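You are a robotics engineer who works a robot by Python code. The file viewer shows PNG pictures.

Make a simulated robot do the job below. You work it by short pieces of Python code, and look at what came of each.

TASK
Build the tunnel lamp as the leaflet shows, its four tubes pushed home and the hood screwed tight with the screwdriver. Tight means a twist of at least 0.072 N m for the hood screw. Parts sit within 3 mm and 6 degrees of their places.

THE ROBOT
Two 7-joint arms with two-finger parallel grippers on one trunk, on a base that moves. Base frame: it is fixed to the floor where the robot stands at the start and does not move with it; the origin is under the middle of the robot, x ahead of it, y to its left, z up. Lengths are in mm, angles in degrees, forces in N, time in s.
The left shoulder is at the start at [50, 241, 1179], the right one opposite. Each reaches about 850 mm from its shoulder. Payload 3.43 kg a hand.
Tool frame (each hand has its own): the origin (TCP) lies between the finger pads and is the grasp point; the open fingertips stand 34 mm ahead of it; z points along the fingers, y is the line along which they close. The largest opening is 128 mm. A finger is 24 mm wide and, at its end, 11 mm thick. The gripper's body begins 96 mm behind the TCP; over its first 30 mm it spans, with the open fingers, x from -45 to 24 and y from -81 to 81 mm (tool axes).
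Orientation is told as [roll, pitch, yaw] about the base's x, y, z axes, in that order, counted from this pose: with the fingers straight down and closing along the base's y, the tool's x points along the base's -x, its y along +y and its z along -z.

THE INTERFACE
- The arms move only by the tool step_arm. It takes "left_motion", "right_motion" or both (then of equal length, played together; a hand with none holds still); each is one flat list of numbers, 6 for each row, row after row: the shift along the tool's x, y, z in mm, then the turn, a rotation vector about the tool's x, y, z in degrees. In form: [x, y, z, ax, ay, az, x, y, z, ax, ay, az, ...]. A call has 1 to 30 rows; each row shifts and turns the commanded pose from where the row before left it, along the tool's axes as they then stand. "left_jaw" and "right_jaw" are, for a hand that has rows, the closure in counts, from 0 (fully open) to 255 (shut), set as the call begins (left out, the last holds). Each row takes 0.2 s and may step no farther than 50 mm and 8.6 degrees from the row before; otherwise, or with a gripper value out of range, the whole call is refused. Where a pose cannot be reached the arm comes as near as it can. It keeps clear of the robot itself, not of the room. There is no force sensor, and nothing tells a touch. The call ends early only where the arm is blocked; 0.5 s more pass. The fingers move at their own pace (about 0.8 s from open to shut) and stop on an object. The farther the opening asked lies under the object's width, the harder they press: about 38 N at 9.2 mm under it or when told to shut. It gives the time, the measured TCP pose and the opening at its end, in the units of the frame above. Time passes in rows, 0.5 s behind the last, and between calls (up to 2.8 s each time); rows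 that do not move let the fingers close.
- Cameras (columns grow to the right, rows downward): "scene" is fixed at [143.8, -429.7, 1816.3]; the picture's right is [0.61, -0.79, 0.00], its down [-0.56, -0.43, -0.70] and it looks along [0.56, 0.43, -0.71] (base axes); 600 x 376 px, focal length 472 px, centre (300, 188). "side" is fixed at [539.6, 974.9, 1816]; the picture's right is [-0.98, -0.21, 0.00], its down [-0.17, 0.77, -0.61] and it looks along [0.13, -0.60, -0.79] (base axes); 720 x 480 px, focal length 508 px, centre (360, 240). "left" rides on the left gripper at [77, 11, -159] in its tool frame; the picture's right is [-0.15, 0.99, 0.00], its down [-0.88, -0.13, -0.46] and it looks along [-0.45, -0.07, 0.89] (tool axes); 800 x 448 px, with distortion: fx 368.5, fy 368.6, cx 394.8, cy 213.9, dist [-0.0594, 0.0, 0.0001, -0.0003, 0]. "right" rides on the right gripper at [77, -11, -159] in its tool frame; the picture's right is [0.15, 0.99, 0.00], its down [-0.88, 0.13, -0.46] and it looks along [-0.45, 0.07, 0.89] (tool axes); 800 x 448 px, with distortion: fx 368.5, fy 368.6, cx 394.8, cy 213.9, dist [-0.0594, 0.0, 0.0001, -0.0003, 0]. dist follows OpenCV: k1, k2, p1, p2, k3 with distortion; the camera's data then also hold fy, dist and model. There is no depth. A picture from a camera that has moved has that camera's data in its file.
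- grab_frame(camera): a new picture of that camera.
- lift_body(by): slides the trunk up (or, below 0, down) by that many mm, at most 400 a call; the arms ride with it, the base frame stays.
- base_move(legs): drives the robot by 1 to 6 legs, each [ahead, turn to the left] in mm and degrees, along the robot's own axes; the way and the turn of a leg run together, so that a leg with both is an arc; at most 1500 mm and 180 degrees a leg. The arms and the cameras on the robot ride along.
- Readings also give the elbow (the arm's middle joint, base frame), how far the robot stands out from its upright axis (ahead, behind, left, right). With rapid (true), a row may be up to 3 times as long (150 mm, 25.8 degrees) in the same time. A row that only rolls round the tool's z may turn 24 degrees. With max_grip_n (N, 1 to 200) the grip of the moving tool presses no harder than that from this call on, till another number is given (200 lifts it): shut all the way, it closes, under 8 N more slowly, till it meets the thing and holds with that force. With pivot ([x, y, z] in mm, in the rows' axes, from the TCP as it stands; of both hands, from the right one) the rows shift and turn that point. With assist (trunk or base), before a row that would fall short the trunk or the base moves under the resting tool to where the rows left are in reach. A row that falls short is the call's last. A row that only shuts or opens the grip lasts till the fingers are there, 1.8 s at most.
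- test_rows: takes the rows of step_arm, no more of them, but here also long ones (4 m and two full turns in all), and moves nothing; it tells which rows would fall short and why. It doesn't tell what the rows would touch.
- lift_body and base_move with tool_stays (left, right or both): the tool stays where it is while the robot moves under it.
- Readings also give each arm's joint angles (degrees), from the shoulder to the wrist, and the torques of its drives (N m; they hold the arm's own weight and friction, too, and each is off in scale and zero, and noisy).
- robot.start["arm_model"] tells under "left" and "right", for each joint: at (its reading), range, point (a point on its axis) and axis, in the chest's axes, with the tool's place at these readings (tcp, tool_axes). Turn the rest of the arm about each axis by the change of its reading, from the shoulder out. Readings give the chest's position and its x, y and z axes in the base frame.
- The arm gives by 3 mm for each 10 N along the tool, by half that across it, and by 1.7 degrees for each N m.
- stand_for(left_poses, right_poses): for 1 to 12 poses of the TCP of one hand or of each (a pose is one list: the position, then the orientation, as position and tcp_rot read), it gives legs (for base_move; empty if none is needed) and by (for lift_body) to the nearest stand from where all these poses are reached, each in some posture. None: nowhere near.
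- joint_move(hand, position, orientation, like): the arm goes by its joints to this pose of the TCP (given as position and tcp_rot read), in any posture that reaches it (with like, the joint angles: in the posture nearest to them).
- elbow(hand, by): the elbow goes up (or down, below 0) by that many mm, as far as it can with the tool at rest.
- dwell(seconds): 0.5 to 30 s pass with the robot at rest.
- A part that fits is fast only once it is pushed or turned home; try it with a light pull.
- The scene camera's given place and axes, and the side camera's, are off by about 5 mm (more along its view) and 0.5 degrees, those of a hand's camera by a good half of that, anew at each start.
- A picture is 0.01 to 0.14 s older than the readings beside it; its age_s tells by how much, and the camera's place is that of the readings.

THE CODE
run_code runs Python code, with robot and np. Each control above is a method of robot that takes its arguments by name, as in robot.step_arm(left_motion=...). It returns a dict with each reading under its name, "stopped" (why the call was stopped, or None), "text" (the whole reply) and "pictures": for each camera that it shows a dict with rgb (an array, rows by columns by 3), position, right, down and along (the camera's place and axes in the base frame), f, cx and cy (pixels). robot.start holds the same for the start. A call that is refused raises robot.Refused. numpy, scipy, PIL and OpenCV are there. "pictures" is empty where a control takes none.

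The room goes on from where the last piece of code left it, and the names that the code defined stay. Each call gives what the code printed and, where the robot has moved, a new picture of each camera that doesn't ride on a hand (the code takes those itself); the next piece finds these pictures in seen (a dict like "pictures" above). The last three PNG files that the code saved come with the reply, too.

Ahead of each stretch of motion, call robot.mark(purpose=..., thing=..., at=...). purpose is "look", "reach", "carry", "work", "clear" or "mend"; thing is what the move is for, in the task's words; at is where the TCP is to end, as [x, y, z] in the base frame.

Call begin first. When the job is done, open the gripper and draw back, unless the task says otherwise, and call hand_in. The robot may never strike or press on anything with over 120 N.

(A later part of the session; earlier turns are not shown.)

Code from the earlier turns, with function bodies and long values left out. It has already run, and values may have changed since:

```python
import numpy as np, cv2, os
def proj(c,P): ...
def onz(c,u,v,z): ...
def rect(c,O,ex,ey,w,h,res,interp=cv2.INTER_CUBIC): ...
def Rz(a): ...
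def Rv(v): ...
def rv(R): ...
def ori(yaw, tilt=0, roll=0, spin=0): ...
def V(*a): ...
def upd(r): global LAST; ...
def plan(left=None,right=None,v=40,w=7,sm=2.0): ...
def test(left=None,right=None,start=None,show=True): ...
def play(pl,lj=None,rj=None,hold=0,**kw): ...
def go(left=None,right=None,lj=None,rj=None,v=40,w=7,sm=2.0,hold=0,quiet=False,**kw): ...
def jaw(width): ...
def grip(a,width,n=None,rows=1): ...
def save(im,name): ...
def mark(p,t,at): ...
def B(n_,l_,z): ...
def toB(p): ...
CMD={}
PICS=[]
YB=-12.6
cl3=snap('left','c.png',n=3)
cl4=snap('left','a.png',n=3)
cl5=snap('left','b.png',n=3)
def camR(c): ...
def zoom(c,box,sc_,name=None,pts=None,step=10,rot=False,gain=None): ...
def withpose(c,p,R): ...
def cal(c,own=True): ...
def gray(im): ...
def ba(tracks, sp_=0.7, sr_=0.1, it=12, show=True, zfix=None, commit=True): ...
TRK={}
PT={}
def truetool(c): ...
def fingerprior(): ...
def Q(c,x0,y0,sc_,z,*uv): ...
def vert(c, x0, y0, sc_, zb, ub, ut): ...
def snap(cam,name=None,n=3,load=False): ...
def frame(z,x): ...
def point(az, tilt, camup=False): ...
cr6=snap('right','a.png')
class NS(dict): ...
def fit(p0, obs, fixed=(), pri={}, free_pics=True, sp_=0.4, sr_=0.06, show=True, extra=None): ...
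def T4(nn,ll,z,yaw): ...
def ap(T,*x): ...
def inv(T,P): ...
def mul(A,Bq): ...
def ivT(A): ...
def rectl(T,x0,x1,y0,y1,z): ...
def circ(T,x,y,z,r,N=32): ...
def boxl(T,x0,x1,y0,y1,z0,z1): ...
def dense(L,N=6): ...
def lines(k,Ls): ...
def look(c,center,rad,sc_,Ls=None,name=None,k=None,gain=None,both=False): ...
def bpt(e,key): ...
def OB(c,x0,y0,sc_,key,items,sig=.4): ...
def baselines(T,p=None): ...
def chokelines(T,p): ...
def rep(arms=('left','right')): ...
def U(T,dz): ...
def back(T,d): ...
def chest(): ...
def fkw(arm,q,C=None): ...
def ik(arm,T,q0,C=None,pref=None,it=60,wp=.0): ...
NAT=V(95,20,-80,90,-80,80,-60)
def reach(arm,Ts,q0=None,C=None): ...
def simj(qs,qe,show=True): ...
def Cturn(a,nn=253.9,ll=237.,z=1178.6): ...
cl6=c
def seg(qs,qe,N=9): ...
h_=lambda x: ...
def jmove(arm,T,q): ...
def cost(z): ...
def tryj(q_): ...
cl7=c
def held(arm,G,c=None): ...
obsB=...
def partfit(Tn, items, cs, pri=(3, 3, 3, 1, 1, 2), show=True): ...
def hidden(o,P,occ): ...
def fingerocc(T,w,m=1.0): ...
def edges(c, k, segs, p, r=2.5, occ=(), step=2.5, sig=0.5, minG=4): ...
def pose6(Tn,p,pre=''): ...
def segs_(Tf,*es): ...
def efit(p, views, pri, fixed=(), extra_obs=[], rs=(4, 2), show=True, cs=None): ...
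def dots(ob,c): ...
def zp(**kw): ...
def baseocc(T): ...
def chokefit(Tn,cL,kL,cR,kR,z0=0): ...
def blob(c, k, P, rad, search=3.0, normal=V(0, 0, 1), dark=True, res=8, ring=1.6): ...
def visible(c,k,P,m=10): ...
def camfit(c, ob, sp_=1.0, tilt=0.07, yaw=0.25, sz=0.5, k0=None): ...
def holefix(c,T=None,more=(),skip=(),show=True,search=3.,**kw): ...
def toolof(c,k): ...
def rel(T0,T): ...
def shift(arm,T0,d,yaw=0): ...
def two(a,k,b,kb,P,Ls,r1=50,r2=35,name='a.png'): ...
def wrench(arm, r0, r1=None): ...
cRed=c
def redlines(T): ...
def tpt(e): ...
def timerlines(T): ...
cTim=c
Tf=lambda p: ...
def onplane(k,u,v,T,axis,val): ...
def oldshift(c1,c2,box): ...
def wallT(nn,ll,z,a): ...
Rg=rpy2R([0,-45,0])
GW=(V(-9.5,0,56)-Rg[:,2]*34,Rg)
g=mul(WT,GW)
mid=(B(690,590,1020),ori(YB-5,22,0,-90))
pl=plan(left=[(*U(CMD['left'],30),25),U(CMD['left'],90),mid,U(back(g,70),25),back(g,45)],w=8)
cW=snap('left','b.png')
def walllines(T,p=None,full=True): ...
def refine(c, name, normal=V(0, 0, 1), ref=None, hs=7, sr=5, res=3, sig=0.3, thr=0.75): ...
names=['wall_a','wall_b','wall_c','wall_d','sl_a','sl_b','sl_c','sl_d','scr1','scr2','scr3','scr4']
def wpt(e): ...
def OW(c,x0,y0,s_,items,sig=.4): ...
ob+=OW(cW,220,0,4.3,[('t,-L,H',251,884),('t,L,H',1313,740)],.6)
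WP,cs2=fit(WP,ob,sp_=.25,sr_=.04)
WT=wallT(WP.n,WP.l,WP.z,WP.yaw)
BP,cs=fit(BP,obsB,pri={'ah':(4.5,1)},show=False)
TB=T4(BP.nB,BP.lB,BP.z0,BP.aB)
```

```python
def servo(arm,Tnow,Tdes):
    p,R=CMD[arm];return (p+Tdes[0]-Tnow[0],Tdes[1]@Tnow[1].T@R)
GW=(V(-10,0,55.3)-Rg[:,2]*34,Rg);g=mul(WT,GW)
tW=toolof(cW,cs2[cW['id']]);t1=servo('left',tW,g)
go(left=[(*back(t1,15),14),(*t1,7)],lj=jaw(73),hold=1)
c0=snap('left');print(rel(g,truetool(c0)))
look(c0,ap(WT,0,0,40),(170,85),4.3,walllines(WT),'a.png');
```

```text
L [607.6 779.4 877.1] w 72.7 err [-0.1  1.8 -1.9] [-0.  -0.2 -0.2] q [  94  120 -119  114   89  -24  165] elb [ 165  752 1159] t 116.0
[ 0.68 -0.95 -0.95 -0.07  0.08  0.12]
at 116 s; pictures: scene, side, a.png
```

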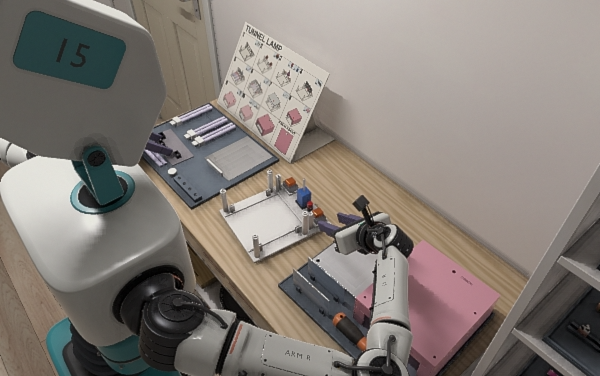

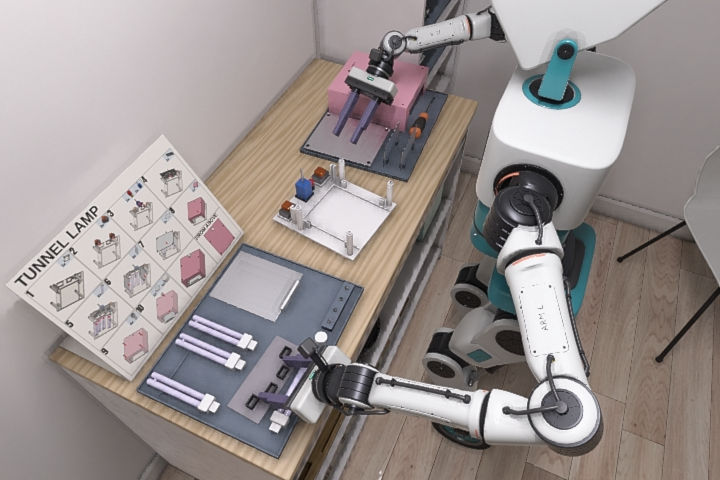

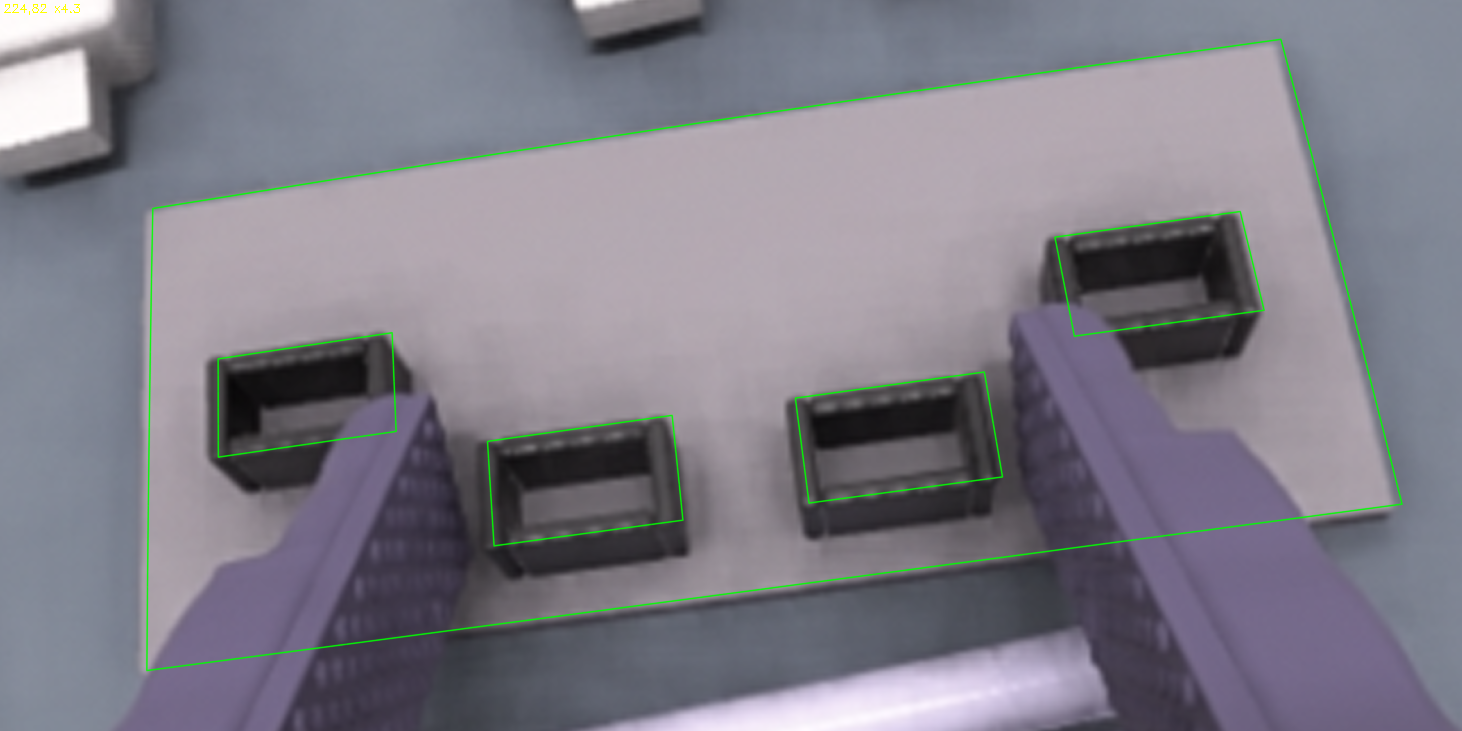

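```python
go(left=[(*U(CMD['left'],-1),3)],sm=1)
grip('left',0,n=38)
c1=snap('left');GW1=mul(ivT(WT),truetool(c1));GW1=(GW1[0]*V(1,0,1),GW1[1]);print(GW1[0],GW[0],rv(GW1[1]@Rg.T))
seatW=mul(TB,(V(BP.sx-1.8,0,0),np.eye(3)));tg=mul(seatW,GW1)
mid=(B(690,590,1050),ori(YB-5,45,0,-90))
wp=[(*U(CMD['left'],25),15),U(CMD['left'],100),mid,U(tg,135),(*U(tg,68),20)]
r=test(left=wp+[tg]);q=reach('left',[x[:2] for x in wp]+[tg])
assert 'every row' in r['text']
mark('carry','socket wall',tg[0])
go(left=wp,w=8)
a=snap('left','a.png');b=snap('right','b.png')
```

```text
L [607.8 778.1 876.1] w 72.7 err [ 0.1  0.5 -1.9] [-0.  -0.2 -0.1] q [  94  120 -119  114   89  -24  164] elb [ 165  752 1159] t 116.7
L [607.8 778.2 876.1] w 65.7 err [ 0.1  0.6 -1.9] [-0.  -0.2 -0.1] q [  94  120 -119  114   89  -23  164] elb [ 165  752 1159] t 117.7
[-33.56  -0.    80.44] [-34.04   0.    79.34] [ 0.09  0.06 -0.02]
every row is in reach
   [608. 778. 903.] [  91  121 -112  117   89  -27  167] miss 0 elbow [ 160.  753. 1169.]
   [608. 778. 978.] [  98  125 -101  120   92  -44  169] miss 0 elbow [ 144.  743. 1154.]
   [ 690.  590. 1050.] [ 93  97 -84 138  68 -61 133] miss 0 elbow [ 289.  789. 1181.]
   [ 752.  322. 1057.] [106  35 -97 125  56 -80  88] miss 0 elbow [ 560.  642. 1250.]
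   [752. 322. 990.] [ 91  35 -96 126  42 -82  89] miss 0 elbow [ 569.  643. 1184.]
   [752. 322. 922.] [  84   34 -102  123   31  -78   92] miss 0 elbow [ 570.  638. 1147.]
L [749.9 321.5 988.8] w 65.7 err [-2.  -0.7 -0.8] [-0.1 -0.3 -0.1] q [ 92  36 -98 126  42 -81  90] elb [ 568  642 1187] t 124.9
at 125 s; pictures: scene, side, a.png, b.png
```

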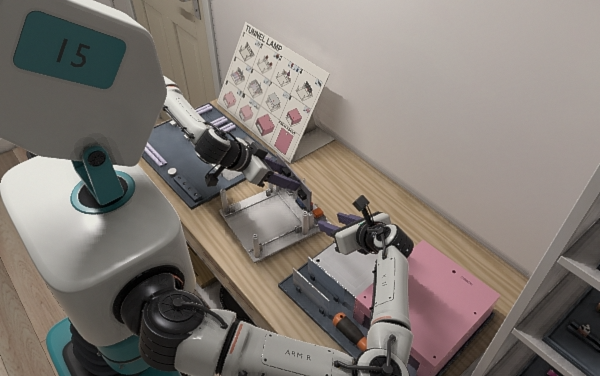

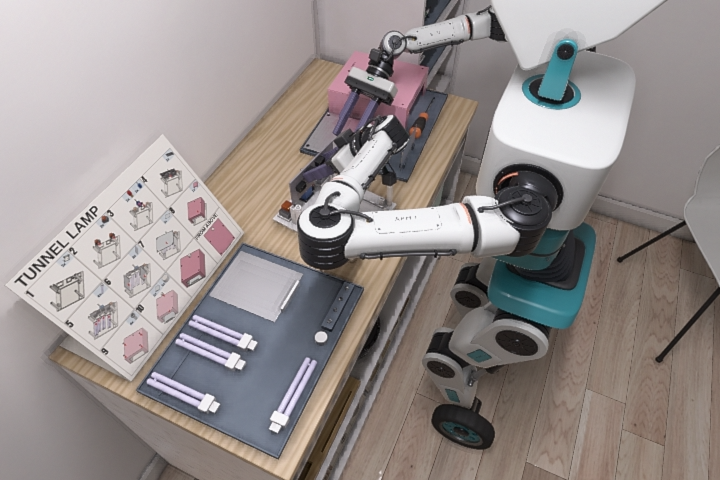

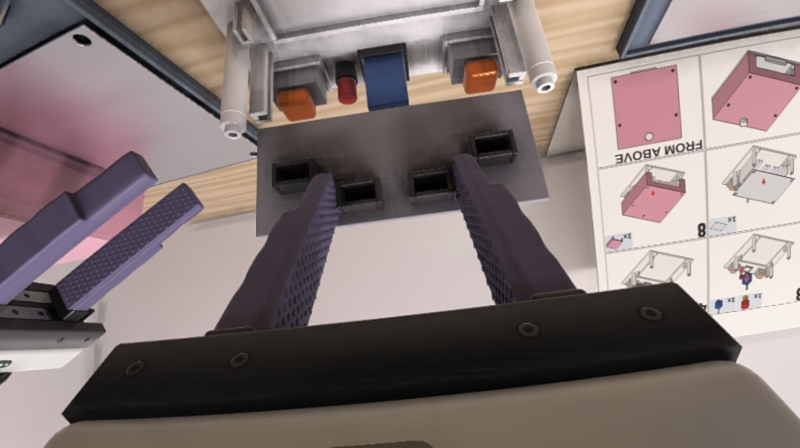

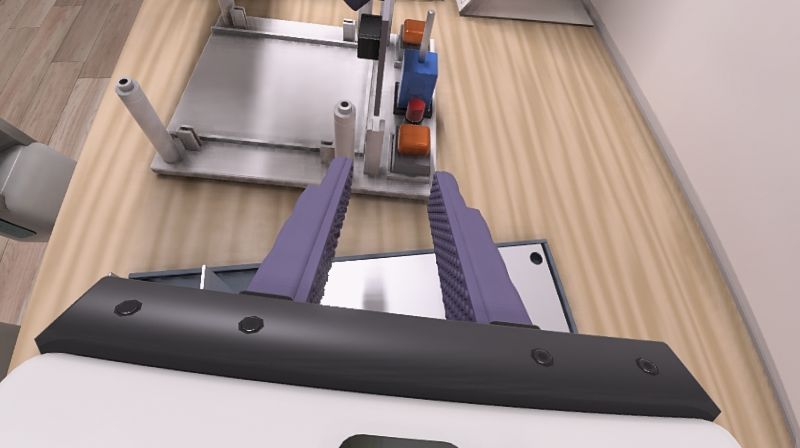

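```python
k=holefix(a,sp_=2,sz=1);t0=toolof(a,k);Wp=mul(t0,ivT(GW1));print(rel(seatW,Wp))
kb=holefix(b,sp_=1.5,k0=withpose(b,cs[cr6['id']]['position'],camR(cs[cr6['id']])),tilt=.03,sz=.2)
def slotlines(T): return [np.array([ap(T,BP.sx-BP.sw,g*BP.s0,BP.sh),ap(T,BP.sx-BP.sw,g*BP.se,BP.sh),ap(T,BP.sx+BP.sw,g*BP.se,BP.sh),ap(T,BP.sx+BP.sw,g*BP.s0,BP.sh)]) for g in(1,-1)]
def wallbox(T): return boxl(T,0,3.6,-WP.L,WP.L,0,WP.H)
zoom(a,(210,50,570,250),4,'a.png',pts=lines(k,walllines(Wp)+slotlines(TB)))
save(np.hstack([zoom(b,(340,0,420,150),7),zoom(b,(340,0,420,150),7,pts=lines(kb,wallbox(Wp)+slotlines(TB)))]),'b.png')
```

```text
holefix 65 ['FL', 'FR'] shift [-0.58  0.56 -0.46] turn [ 0.01 -0.   -0.11] res [ 0.   0.1 -0.  -0.2]
[-1.26 -0.51 67.31 -0.05 -0.32 -0.19]
holefix 66 ['NR', 'FR'] shift [ 1.41  0.21 -0.41] turn [-0.02 -0.02  0.24] res [ 2.   1.6 -1.8 -0.7]
at 125 s; pictures: a.png, b.png
```

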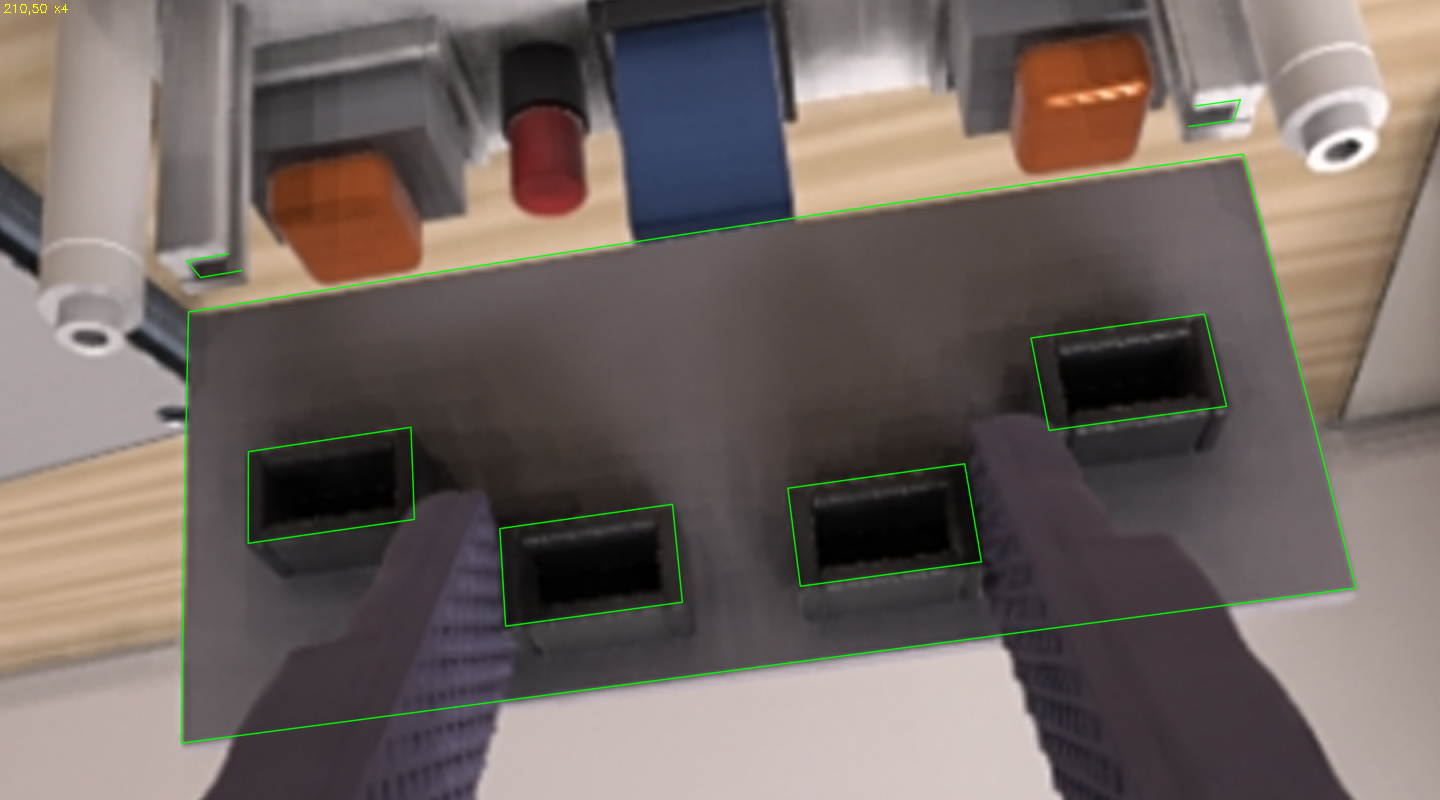

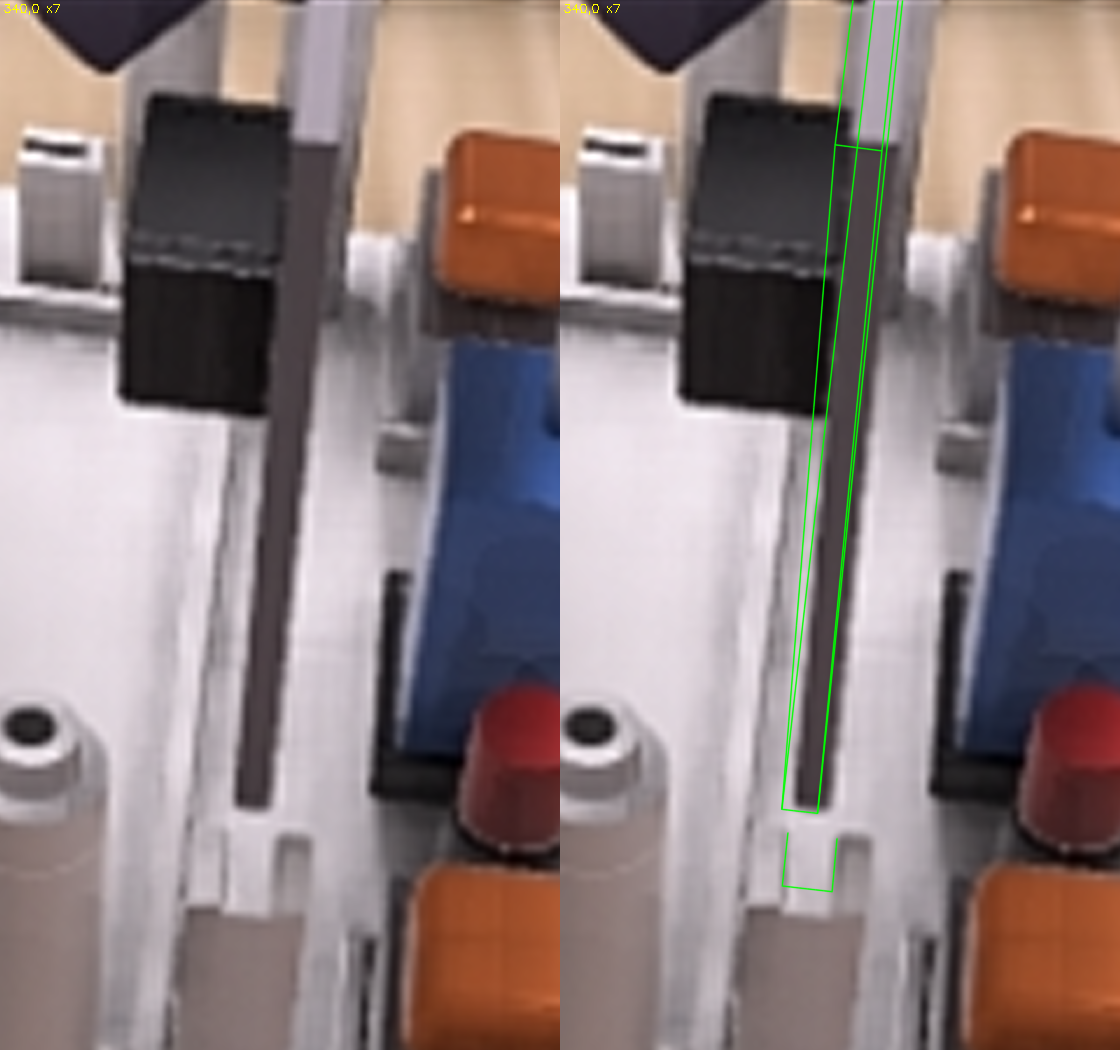

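```python
Wp=(Wp[0]+seatW[1]@V(1.35,0,.3),Wp[1]);GW2=mul(ivT(Wp),t0);r0=LAST
t1=servo('left',t0,mul(U(seatW,62),GW2));t2=U(t1,-12)
go(left=[(*t1,4),(*t2,4)],sm=1.5,hold=1);print(wrench('left',r0))
a=snap('left');b=snap('right');k=holefix(a,sp_=2,sz=1);t0=toolof(a,k);Wp=mul(t0,ivT(GW2));print(rel(seatW,Wp))
save(np.hstack([zoom(a,(210,70,570,250),3.2,pts=lines(k,slotlines(TB))),zoom(b,(350,60,410,156),6)]),'a.png')
```

```text
L [751.7 323.4 971.6] w 65.7 err [-0.7  0.9 -0.6] [-0.2 -0.5 -0.3] q [ 90  36 -99 126  40 -80  90] elb [ 571  642 1180] t 126.4
[ 0.9  -3.1   1.2  -0.03  0.25  0.02]
holefix 67 ['FL', 'FR'] shift [-1.11 -0.07 -0.27] turn [ 0.01 -0.   -0.08] res [ 0.   0.1 -0.  -0.1]
[ 0.1   0.09 50.32 -0.05 -0.04 -0.14]
at 126 s; pictures: scene, side, a.png
```

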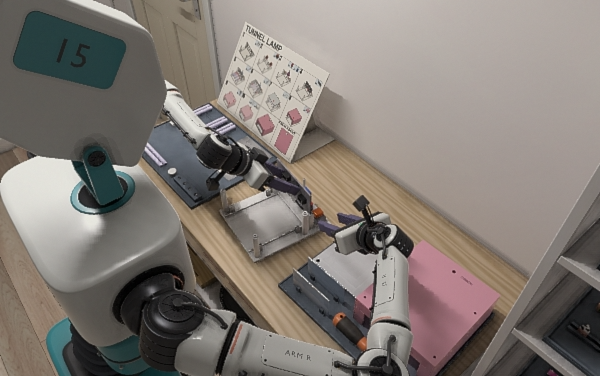

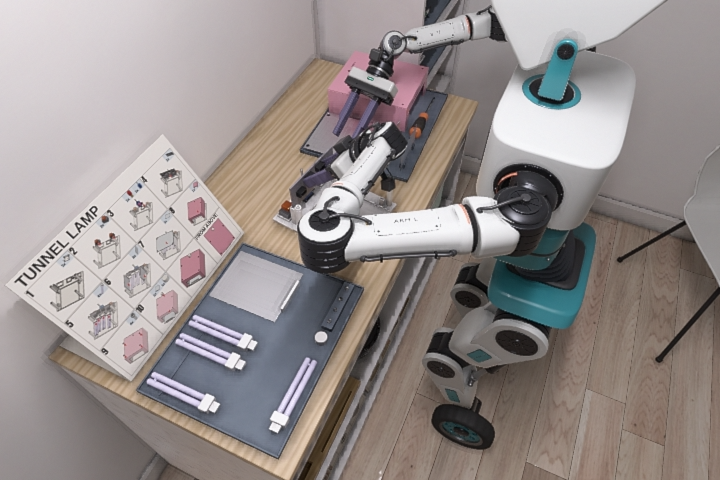

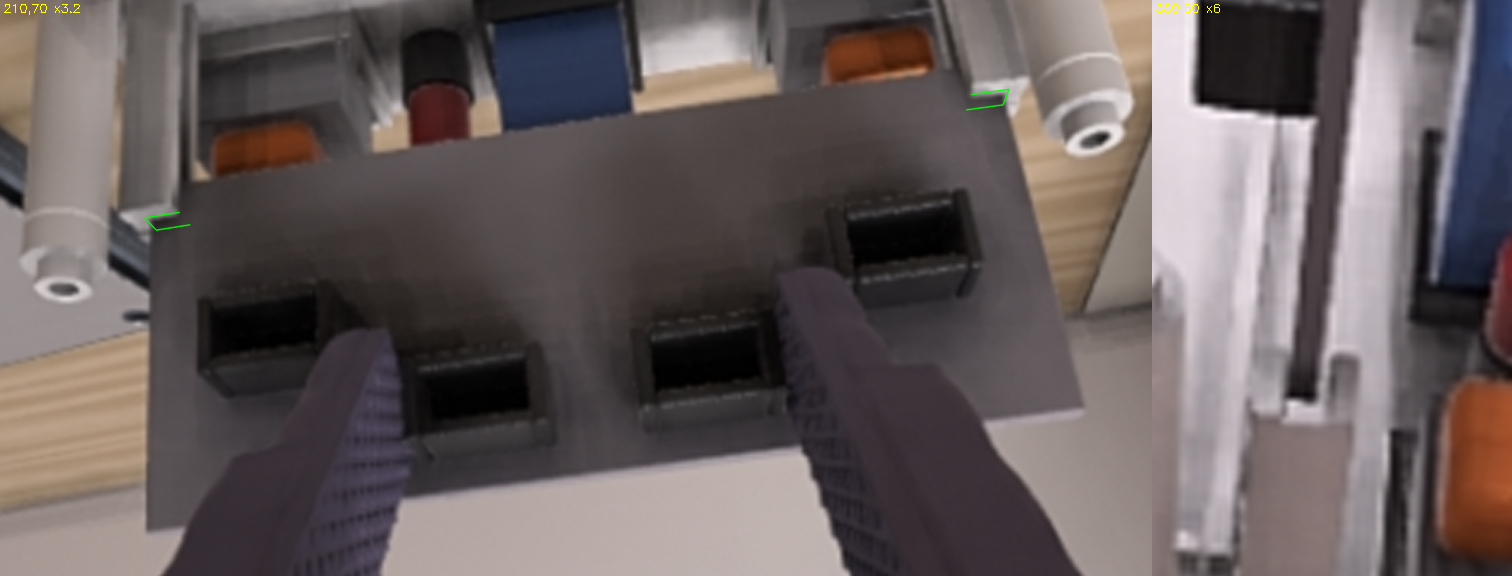

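```python
r0=LAST
go(left=[(*U(CMD['left'],-44),12),(*U(CMD['left'],-52.5),4)],sm=1.5,hold=1);print(wrench('left',r0))
a=snap('left',load=True);b=snap('right');k=holefix(a,sp_=2,sz=1);t0=toolof(a,k);Wp=mul(t0,ivT(GW2));print(rel(seatW,Wp))
zoom(a,(180,60,600,280),3.4,'a.png',pts=lines(k,walllines(seatW)));zoom(b,(320,0,460,190),5,'b.png',pts=lines(kb,wallbox(seatW)));
```

```text
L [751.3 322.2 921.8] w 65.7 err [-1.  -0.4  2.1] [-0.1 -0.4 -0.4] q [  84   35 -103  123   31  -77   93] elb [ 569  637 1152] t 128.3
[-0.5   0.7   3.9  -0.02  0.08 -0.03]
holefix 69 ['FL', 'FR'] shift [-0.53  0.76 -0.37] turn [-0.01  0.    0.06] res [-0.  -0.1  0.   0.1]
[ 0.15  0.12  0.54 -0.02 -0.1  -0.11]
at 128 s; pictures: scene, side, a.png, b.png
```

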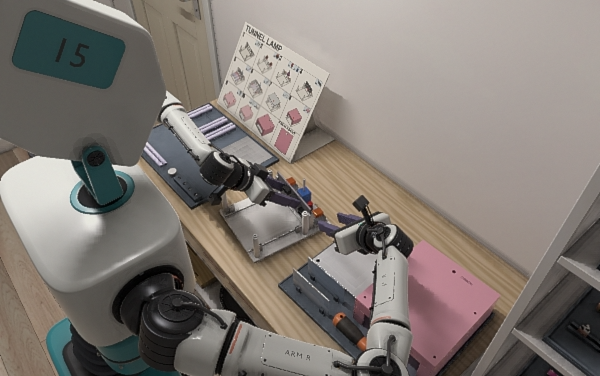

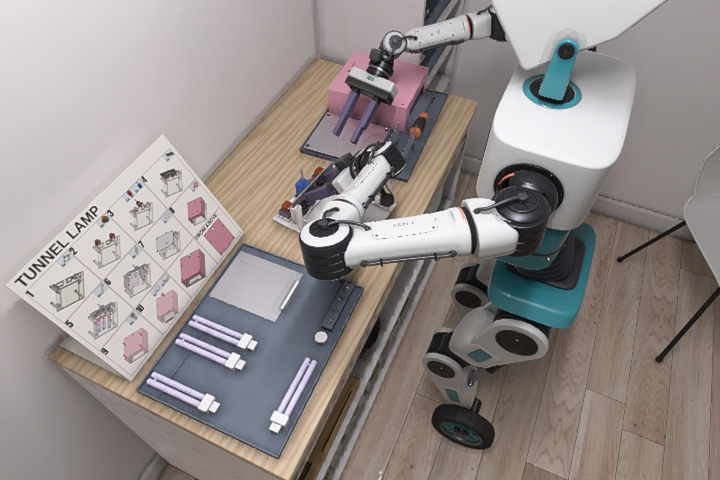

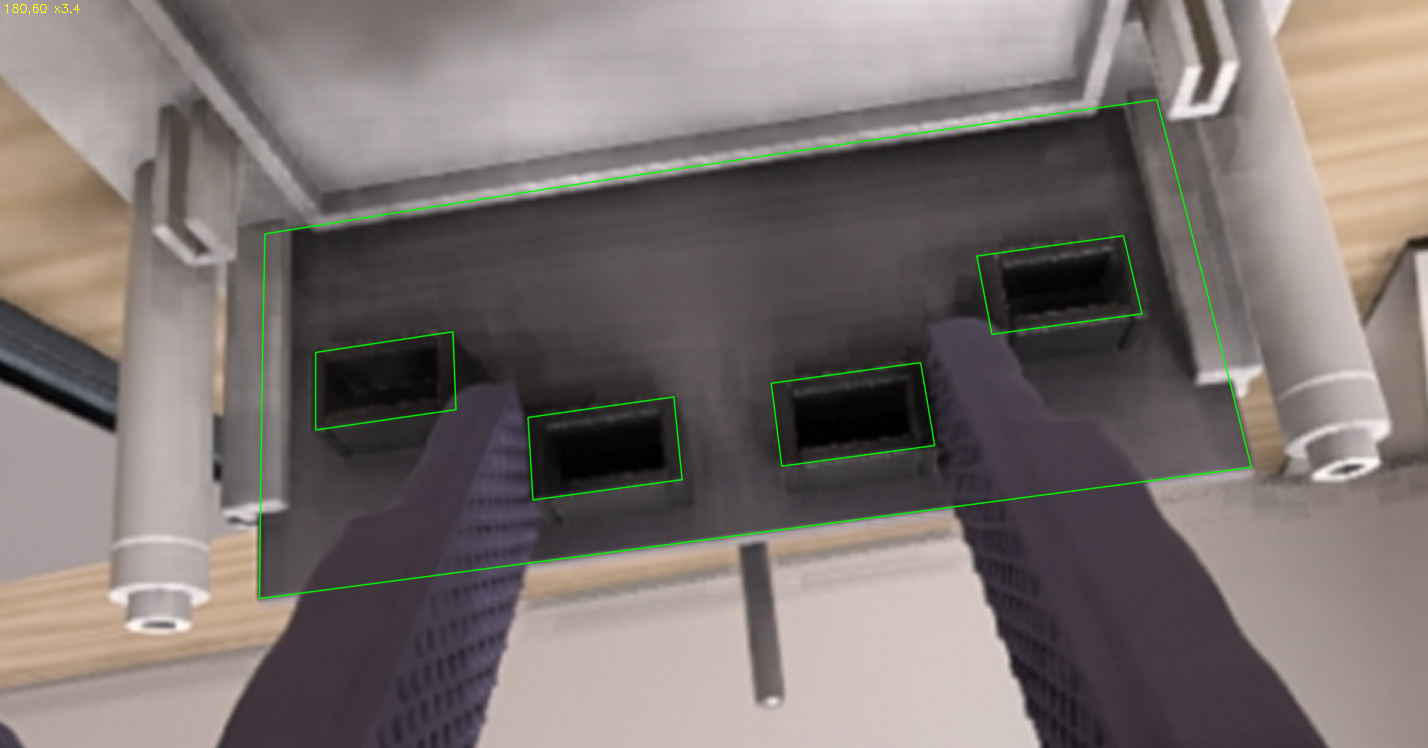

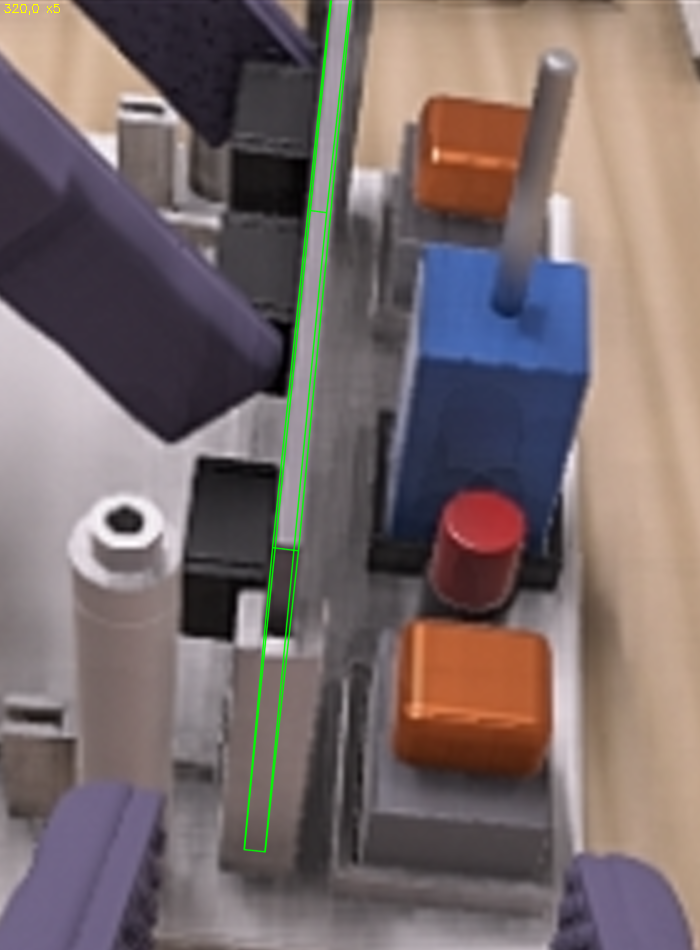

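```python
go(left=[(*U(CMD['left'],-4),3)],sm=1.2);print(wrench('left',r0))
a=snap('left',load=True);k=holefix(a,sp_=2,sz=1);print(rel(seatW,mul(toolof(a,k),ivT(GW2))))
go(left=[(*U(CMD['left'],6),6)],sm=1)
mark('clear','socket wall',back(CMD['left'],80)[0])
grip('left',73)
def upt(i,e):
    code=compile(e,'x','eval');return lambda p:ap(T4(p[f'n{i}'],p[f'l{i}'],p.z,p[f'a{i}']),eval(code,{},p))
ob=[]
for i,pp_ in((3,[(93,437),(195,413),(113,461),(213,438),(87,373),(190,347)]),(2,[(618,314),(724,291),(630,341),(726,319),(605,248),(710,224)]),(1,[(882,252),(993,230),(890,281),(991,258),(869,188),(975,165)])):
    ob+=[(cW,upt(i,e),220+u/4.3,v/4.3,.4) for e,(u,v) in zip(['pl,-pw,ph','pl,pw,ph','pl,-pw,-ph','pl,pw,-ph','0,-pw,ph','0,pw,ph'],pp_)]
for i,pp_ in((1,[(767,244),(842,243),(781,753),(826,753)]),(2,[(949,240),(1025,239),(927,749),(972,748)]),(3,[(1304,237),(1380,237)])):
    ob+=[(cl4,upt(i,e),130+u/2.8,v/2.8,.4) for e,(u,v) in zip(['pl,pw,ph','pl,-pw,ph','-gl,gy,2','-gl,-gy,2'],pp_)]
for i,pp_ in((1,[(941,151),(986,144)]),(2,[(1080,128),(1124,122)]),(3,[(1354,87),(1398,81)])):
    ob+=[(cl3,upt(i,e),u/2,v/2,.7) for e,(u,v) in zip(['-gl,gy,2','-gl,-gy,2'],pp_)]
ob+=[(cl5,upt(3,e),490+u/4,20+v/4,.5) for e,u,v in[('pl,pw,ph',850,828),('pl,-pw,ph',935,826),('pl,pw,-ph',826,810)]]
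TP=NS(z=847.5,pl=13,pw=9.3,ph=4.5,gl=145,gy=7.5,n1=720,l1=732,a1=181,n2=719,l2=779,a2=181,n3=717,l3=872,a3=181)
TP,_=fit(TP,ob,sp_=.25,sr_=.04)
TU={i:T4(TP[f'n{i}'],TP[f'l{i}'],TP.z,TP[f'a{i}']) for i in(1,2,3)}
def tubelines(T,full=True):
    p=TP;L=boxl(T,0,p.pl,-p.pw,p.pw,-p.ph,p.ph)
    if full: L+=[rectl(T,-20,0,-16,16,7.5)]+[np.array([ap(T,-20,g*y,0),ap(T,-p.gl,g*y,0)]) for g in(1,-1) for y in(13.2,)]
    return L
TU[4]=T4(585.5,860,TP.z,91.2)
save(np.vstack([zoom(cl6,(420,90,620,250),5,pts=lines(cal(cl6),sum([tubelines(TU[i]) for i in(1,2,3)],[])))]),'a.png')
zoom(cl5,(520,35,790,115),5.5,'b.png',pts=lines(cal(cl5),tubelines(TU[4])));zoom(cRed,(380,70,760,190),4,'c.png',pts=lines(cal(cRed),tubelines(TU[4])));
```

```text
L [751.1 322.1 921.6] w 65.7 err [-1.2 -0.4  5.9] [-0.1 -0.7 -0.1] q [  86   34 -104  124   31  -77   94] elb [ 572  633 1151] t 129.2
[-2.8   2.5  11.6   0.14  0.1  -0.14]
holefix 71 ['FL', 'FR'] shift [-1.09  0.37 -0.02] turn [-0.01  0.    0.04] res [ 0.  -0.1 -0.   0.1]
[ 0.32  0.12  0.5   0.   -0.41  0.12]
L [751.8 322.  921.9] w 65.7 err [-0.6 -0.5  0.2] [-0.2 -0.4 -0. ] q [  86   34 -104  124   32  -77   94] elb [ 572  637 1153] t 129.8
L [750.9 322.8 921.3] w 72.6 err [-1.4  0.3 -0.4] [-0.  -0.3 -0.1] q [  86   34 -104  124   32  -77   94] elb [ 572  637 1153] t 130.6
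z 847.33(0.55), pl 14.24(0.22), pw 9.40(0.07), ph 3.69(0.11), gl 144.59(0.41), gy 7.46(0.14), n1 720.32(0.40), l1 732.08(0.22), a1 181.44(0.10), n2 718.99(0.39), l2 778.85(0.26), a2 181.65(0.10), n3 716.80(0.39), l3 872.60(0.41), a3 181.90(0.18)
  pic 62 n 18 med 0.31 big []
  pic 8 n 10 med 0.38 big [(8, 1.7)]
  pic 7 n 6 med 0.62 big []
  pic 9 n 3 med 0.32 big []
at 131 s; pictures: scene, side, a.png, b.png, c.png
```

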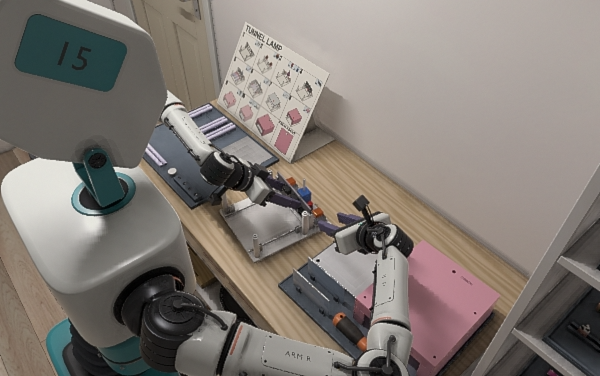

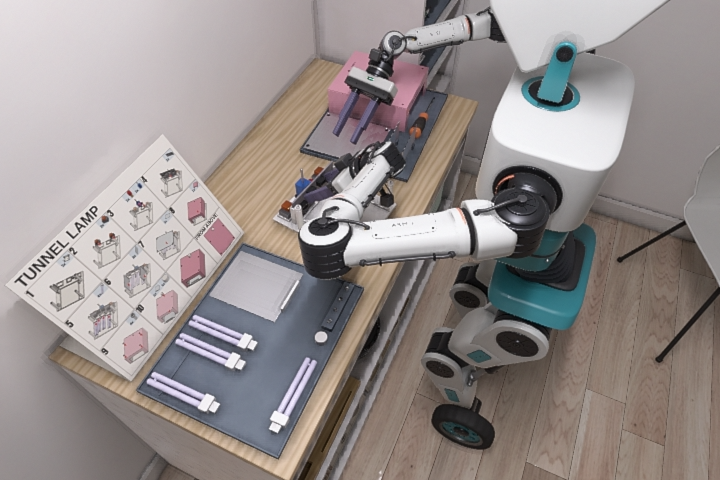

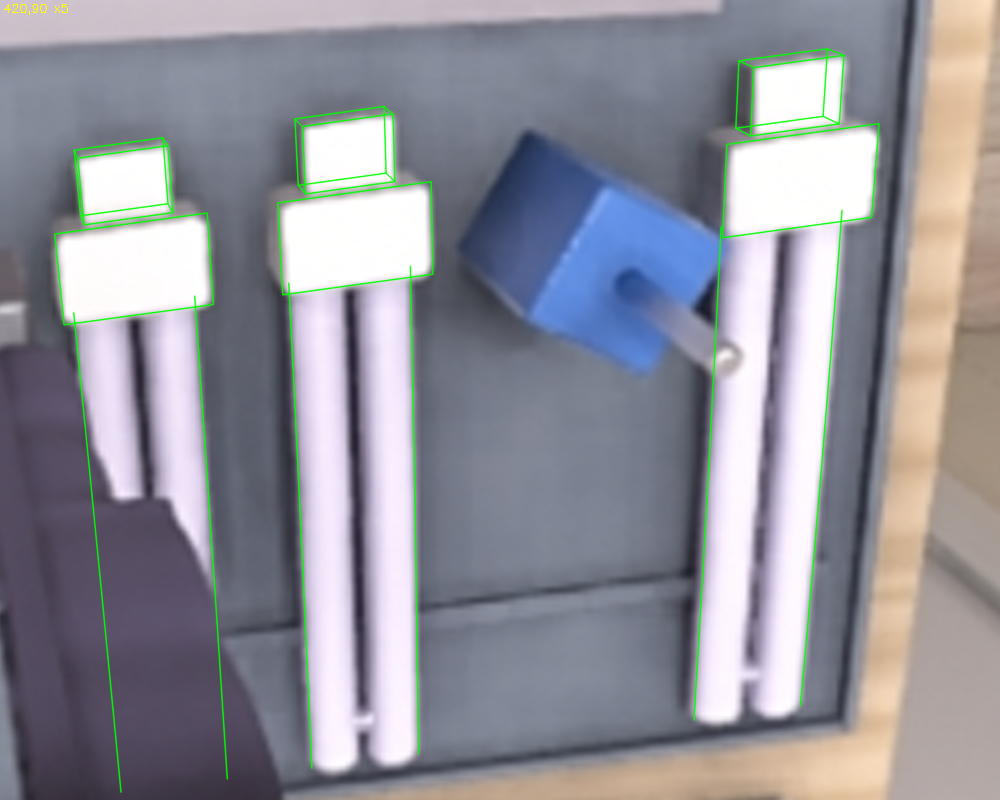

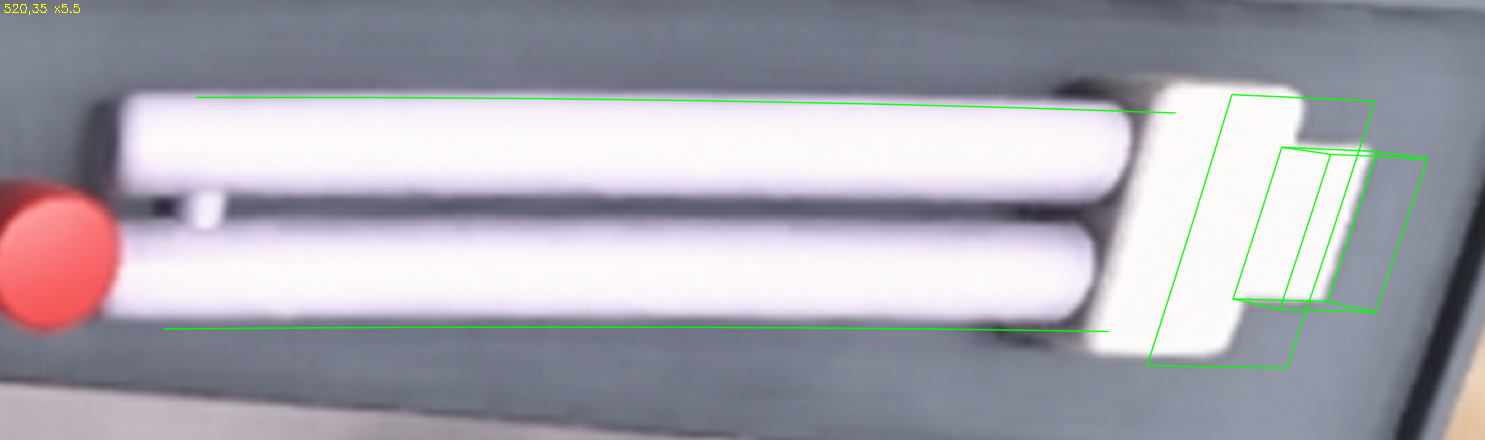

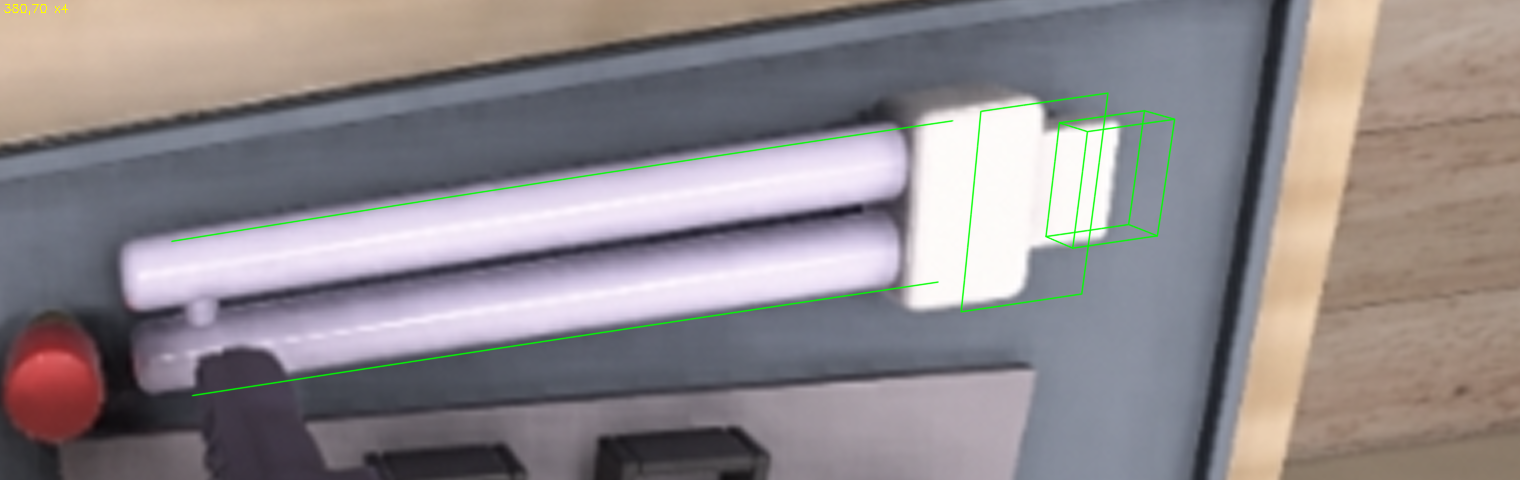

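```python
TU[4]=T4(584.8,850.3,TP.z,91.4)
GU=(V(-33.2,0,28),np.diag([1.,-1,-1]))   # tool in the tube's frame; camera over the plug
SOCK={'LO':(WP.y2,WP.z2),'LM':(WP.y1,WP.z1),'RO':(-WP.y2,WP.z2),'RM':(-WP.y1,WP.z1)}
def seatU(k_,T=None): return mul(T or TB,(V(BP.sx-1.8-13,*SOCK[k_]),np.eye(3)))
def stop(ytip,yaw=0,x=111,z=66.5,tilt=75):
    zt=Rz(yaw)@V(0,np.sin(np.radians(tilt)),-np.cos(np.radians(tilt)));R=frame(zt,V(-1,0,0))
    return mul(TB,(V(x,ytip,z)-zt*34,R))
sL_=stop(40);pre=back(sL_,72)
p,R=CMD['right'];midR=((p+pre[0])/2+V(0,0,30),R@Rv(rv(R.T@pre[1])*.6))
test(right=[midR,pre,sL_]);NATR=NAT.copy();NAT[:]=V(75,40,-80,90,-60,50,-100);reach('right',[midR,pre,sL_,stop(-38,12)]);NAT[:]=NATR
for i,k_ in((3,'LO'),(2,'LM'),(1,'RO'),(4,'RM')):
    g=mul(TU[i],GU);tg=mul(seatU(k_),GU);m=(B(720,560,1010),Rz(-95 if i<4 else -50)@g[1])
    print(i);test(left=[back(CMD['left'],70),U(g,80),g,U(g,100),m,U(tg,90),tg])
reach('left',[U(mul(TU[3],GU),80),mul(TU[3],GU)],NAT);
```

```text
every row is in reach
   [785. 194. 973.] [  58   45  -65   93  -60   41 -114] miss 0 elbow [ 505. -210. 1058.]
   [795. 254. 935.] [  51   31  -61   79  -54   45 -166] miss 0 elbow [ 524. -151. 1011.]
   [804. 323. 916.] [  56   22  -71   71  -48   38 -170] miss 0 elbow [ 553. -103. 1017.]
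   [801. 245. 916.] [  57   24  -64   58  -44   64 -171] miss 19 elbow [ 553. -114. 1024.]
3
every row is in reach
2
every row is in reach
1
every row is in reach
4
every row is in reach
   [750. 874. 955.] [ 91  58 -88  33  88 -92 -23] miss 0 elbow [ 486.  730. 1180.]
   [750. 874. 875.] [ 81  56 -87  30  92 -83 -24] miss 0 elbow [ 492.  724. 1146.]
at 131 s; pictures: scene, side
```

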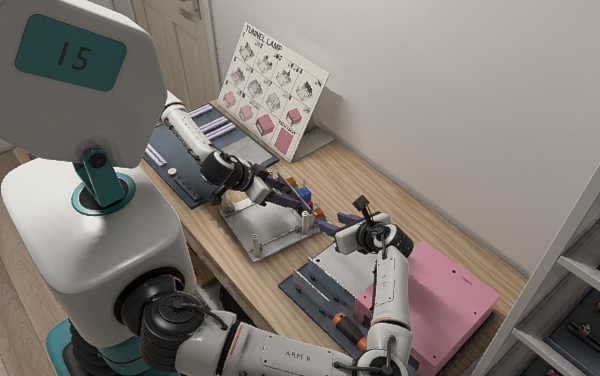

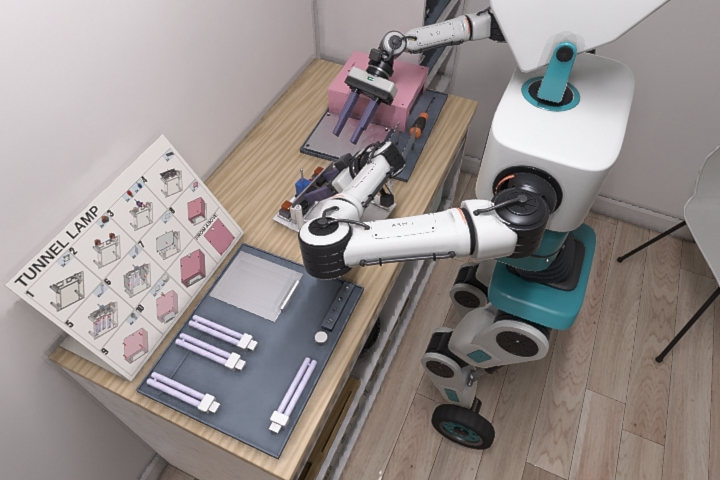

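```python
g=mul(TU[3],GU)
mark('reach','tube',g[0])
pl=plan(left=[(*back(CMD['left'],25),15),U(back(CMD['left'],60),25),(B(720,600,1010),ori(YB,15)),U(g,70),(*U(g,30),25)],right=[midR,pre],w=8)
N=len(pl['left']);print(N)
play({a:x[:5] for a,x in pl.items()},rj=255,max_grip_n=20);play({a:x[5:] for a,x in pl.items()},lj=jaw(37));rep()
a=snap('left');b=snap('right','b.png')
look(a,ap(TU[3],-30,0,0),(90,100),4,tubelines(TU[3]),'a.png',both=True)
kb=holefix(b,sp_=2,sz=1);print(rel(pre,toolof(b,kb)))
```

```text
21
L [751.  873.8 903.6] w 37.6 err [ 1.   0.1 -1.7] [-0.3 -0.   0. ] q [ 86  57 -93  32  95 -85 -24] elb [ 490  726 1166] t 136.1
R [794.6 254.2 935.3] w 0.0 err [-0.7  0.5  0.2] [ 0.2 -0.   0. ] q [  48   30  -56   79  -58   47 -164] elb [ 516 -146 1001] t 136.1
holefix 73 ['FL', 'FR'] shift [-1.6  -0.32  0.23] turn [ 0.01 -0.    0.27] res [ 0.1 -0.2 -0.   0.1]
[ 1.83  0.89 -0.47 -0.15  0.29 -0.14]
at 136 s; pictures: scene, side, b.png, a.png
```

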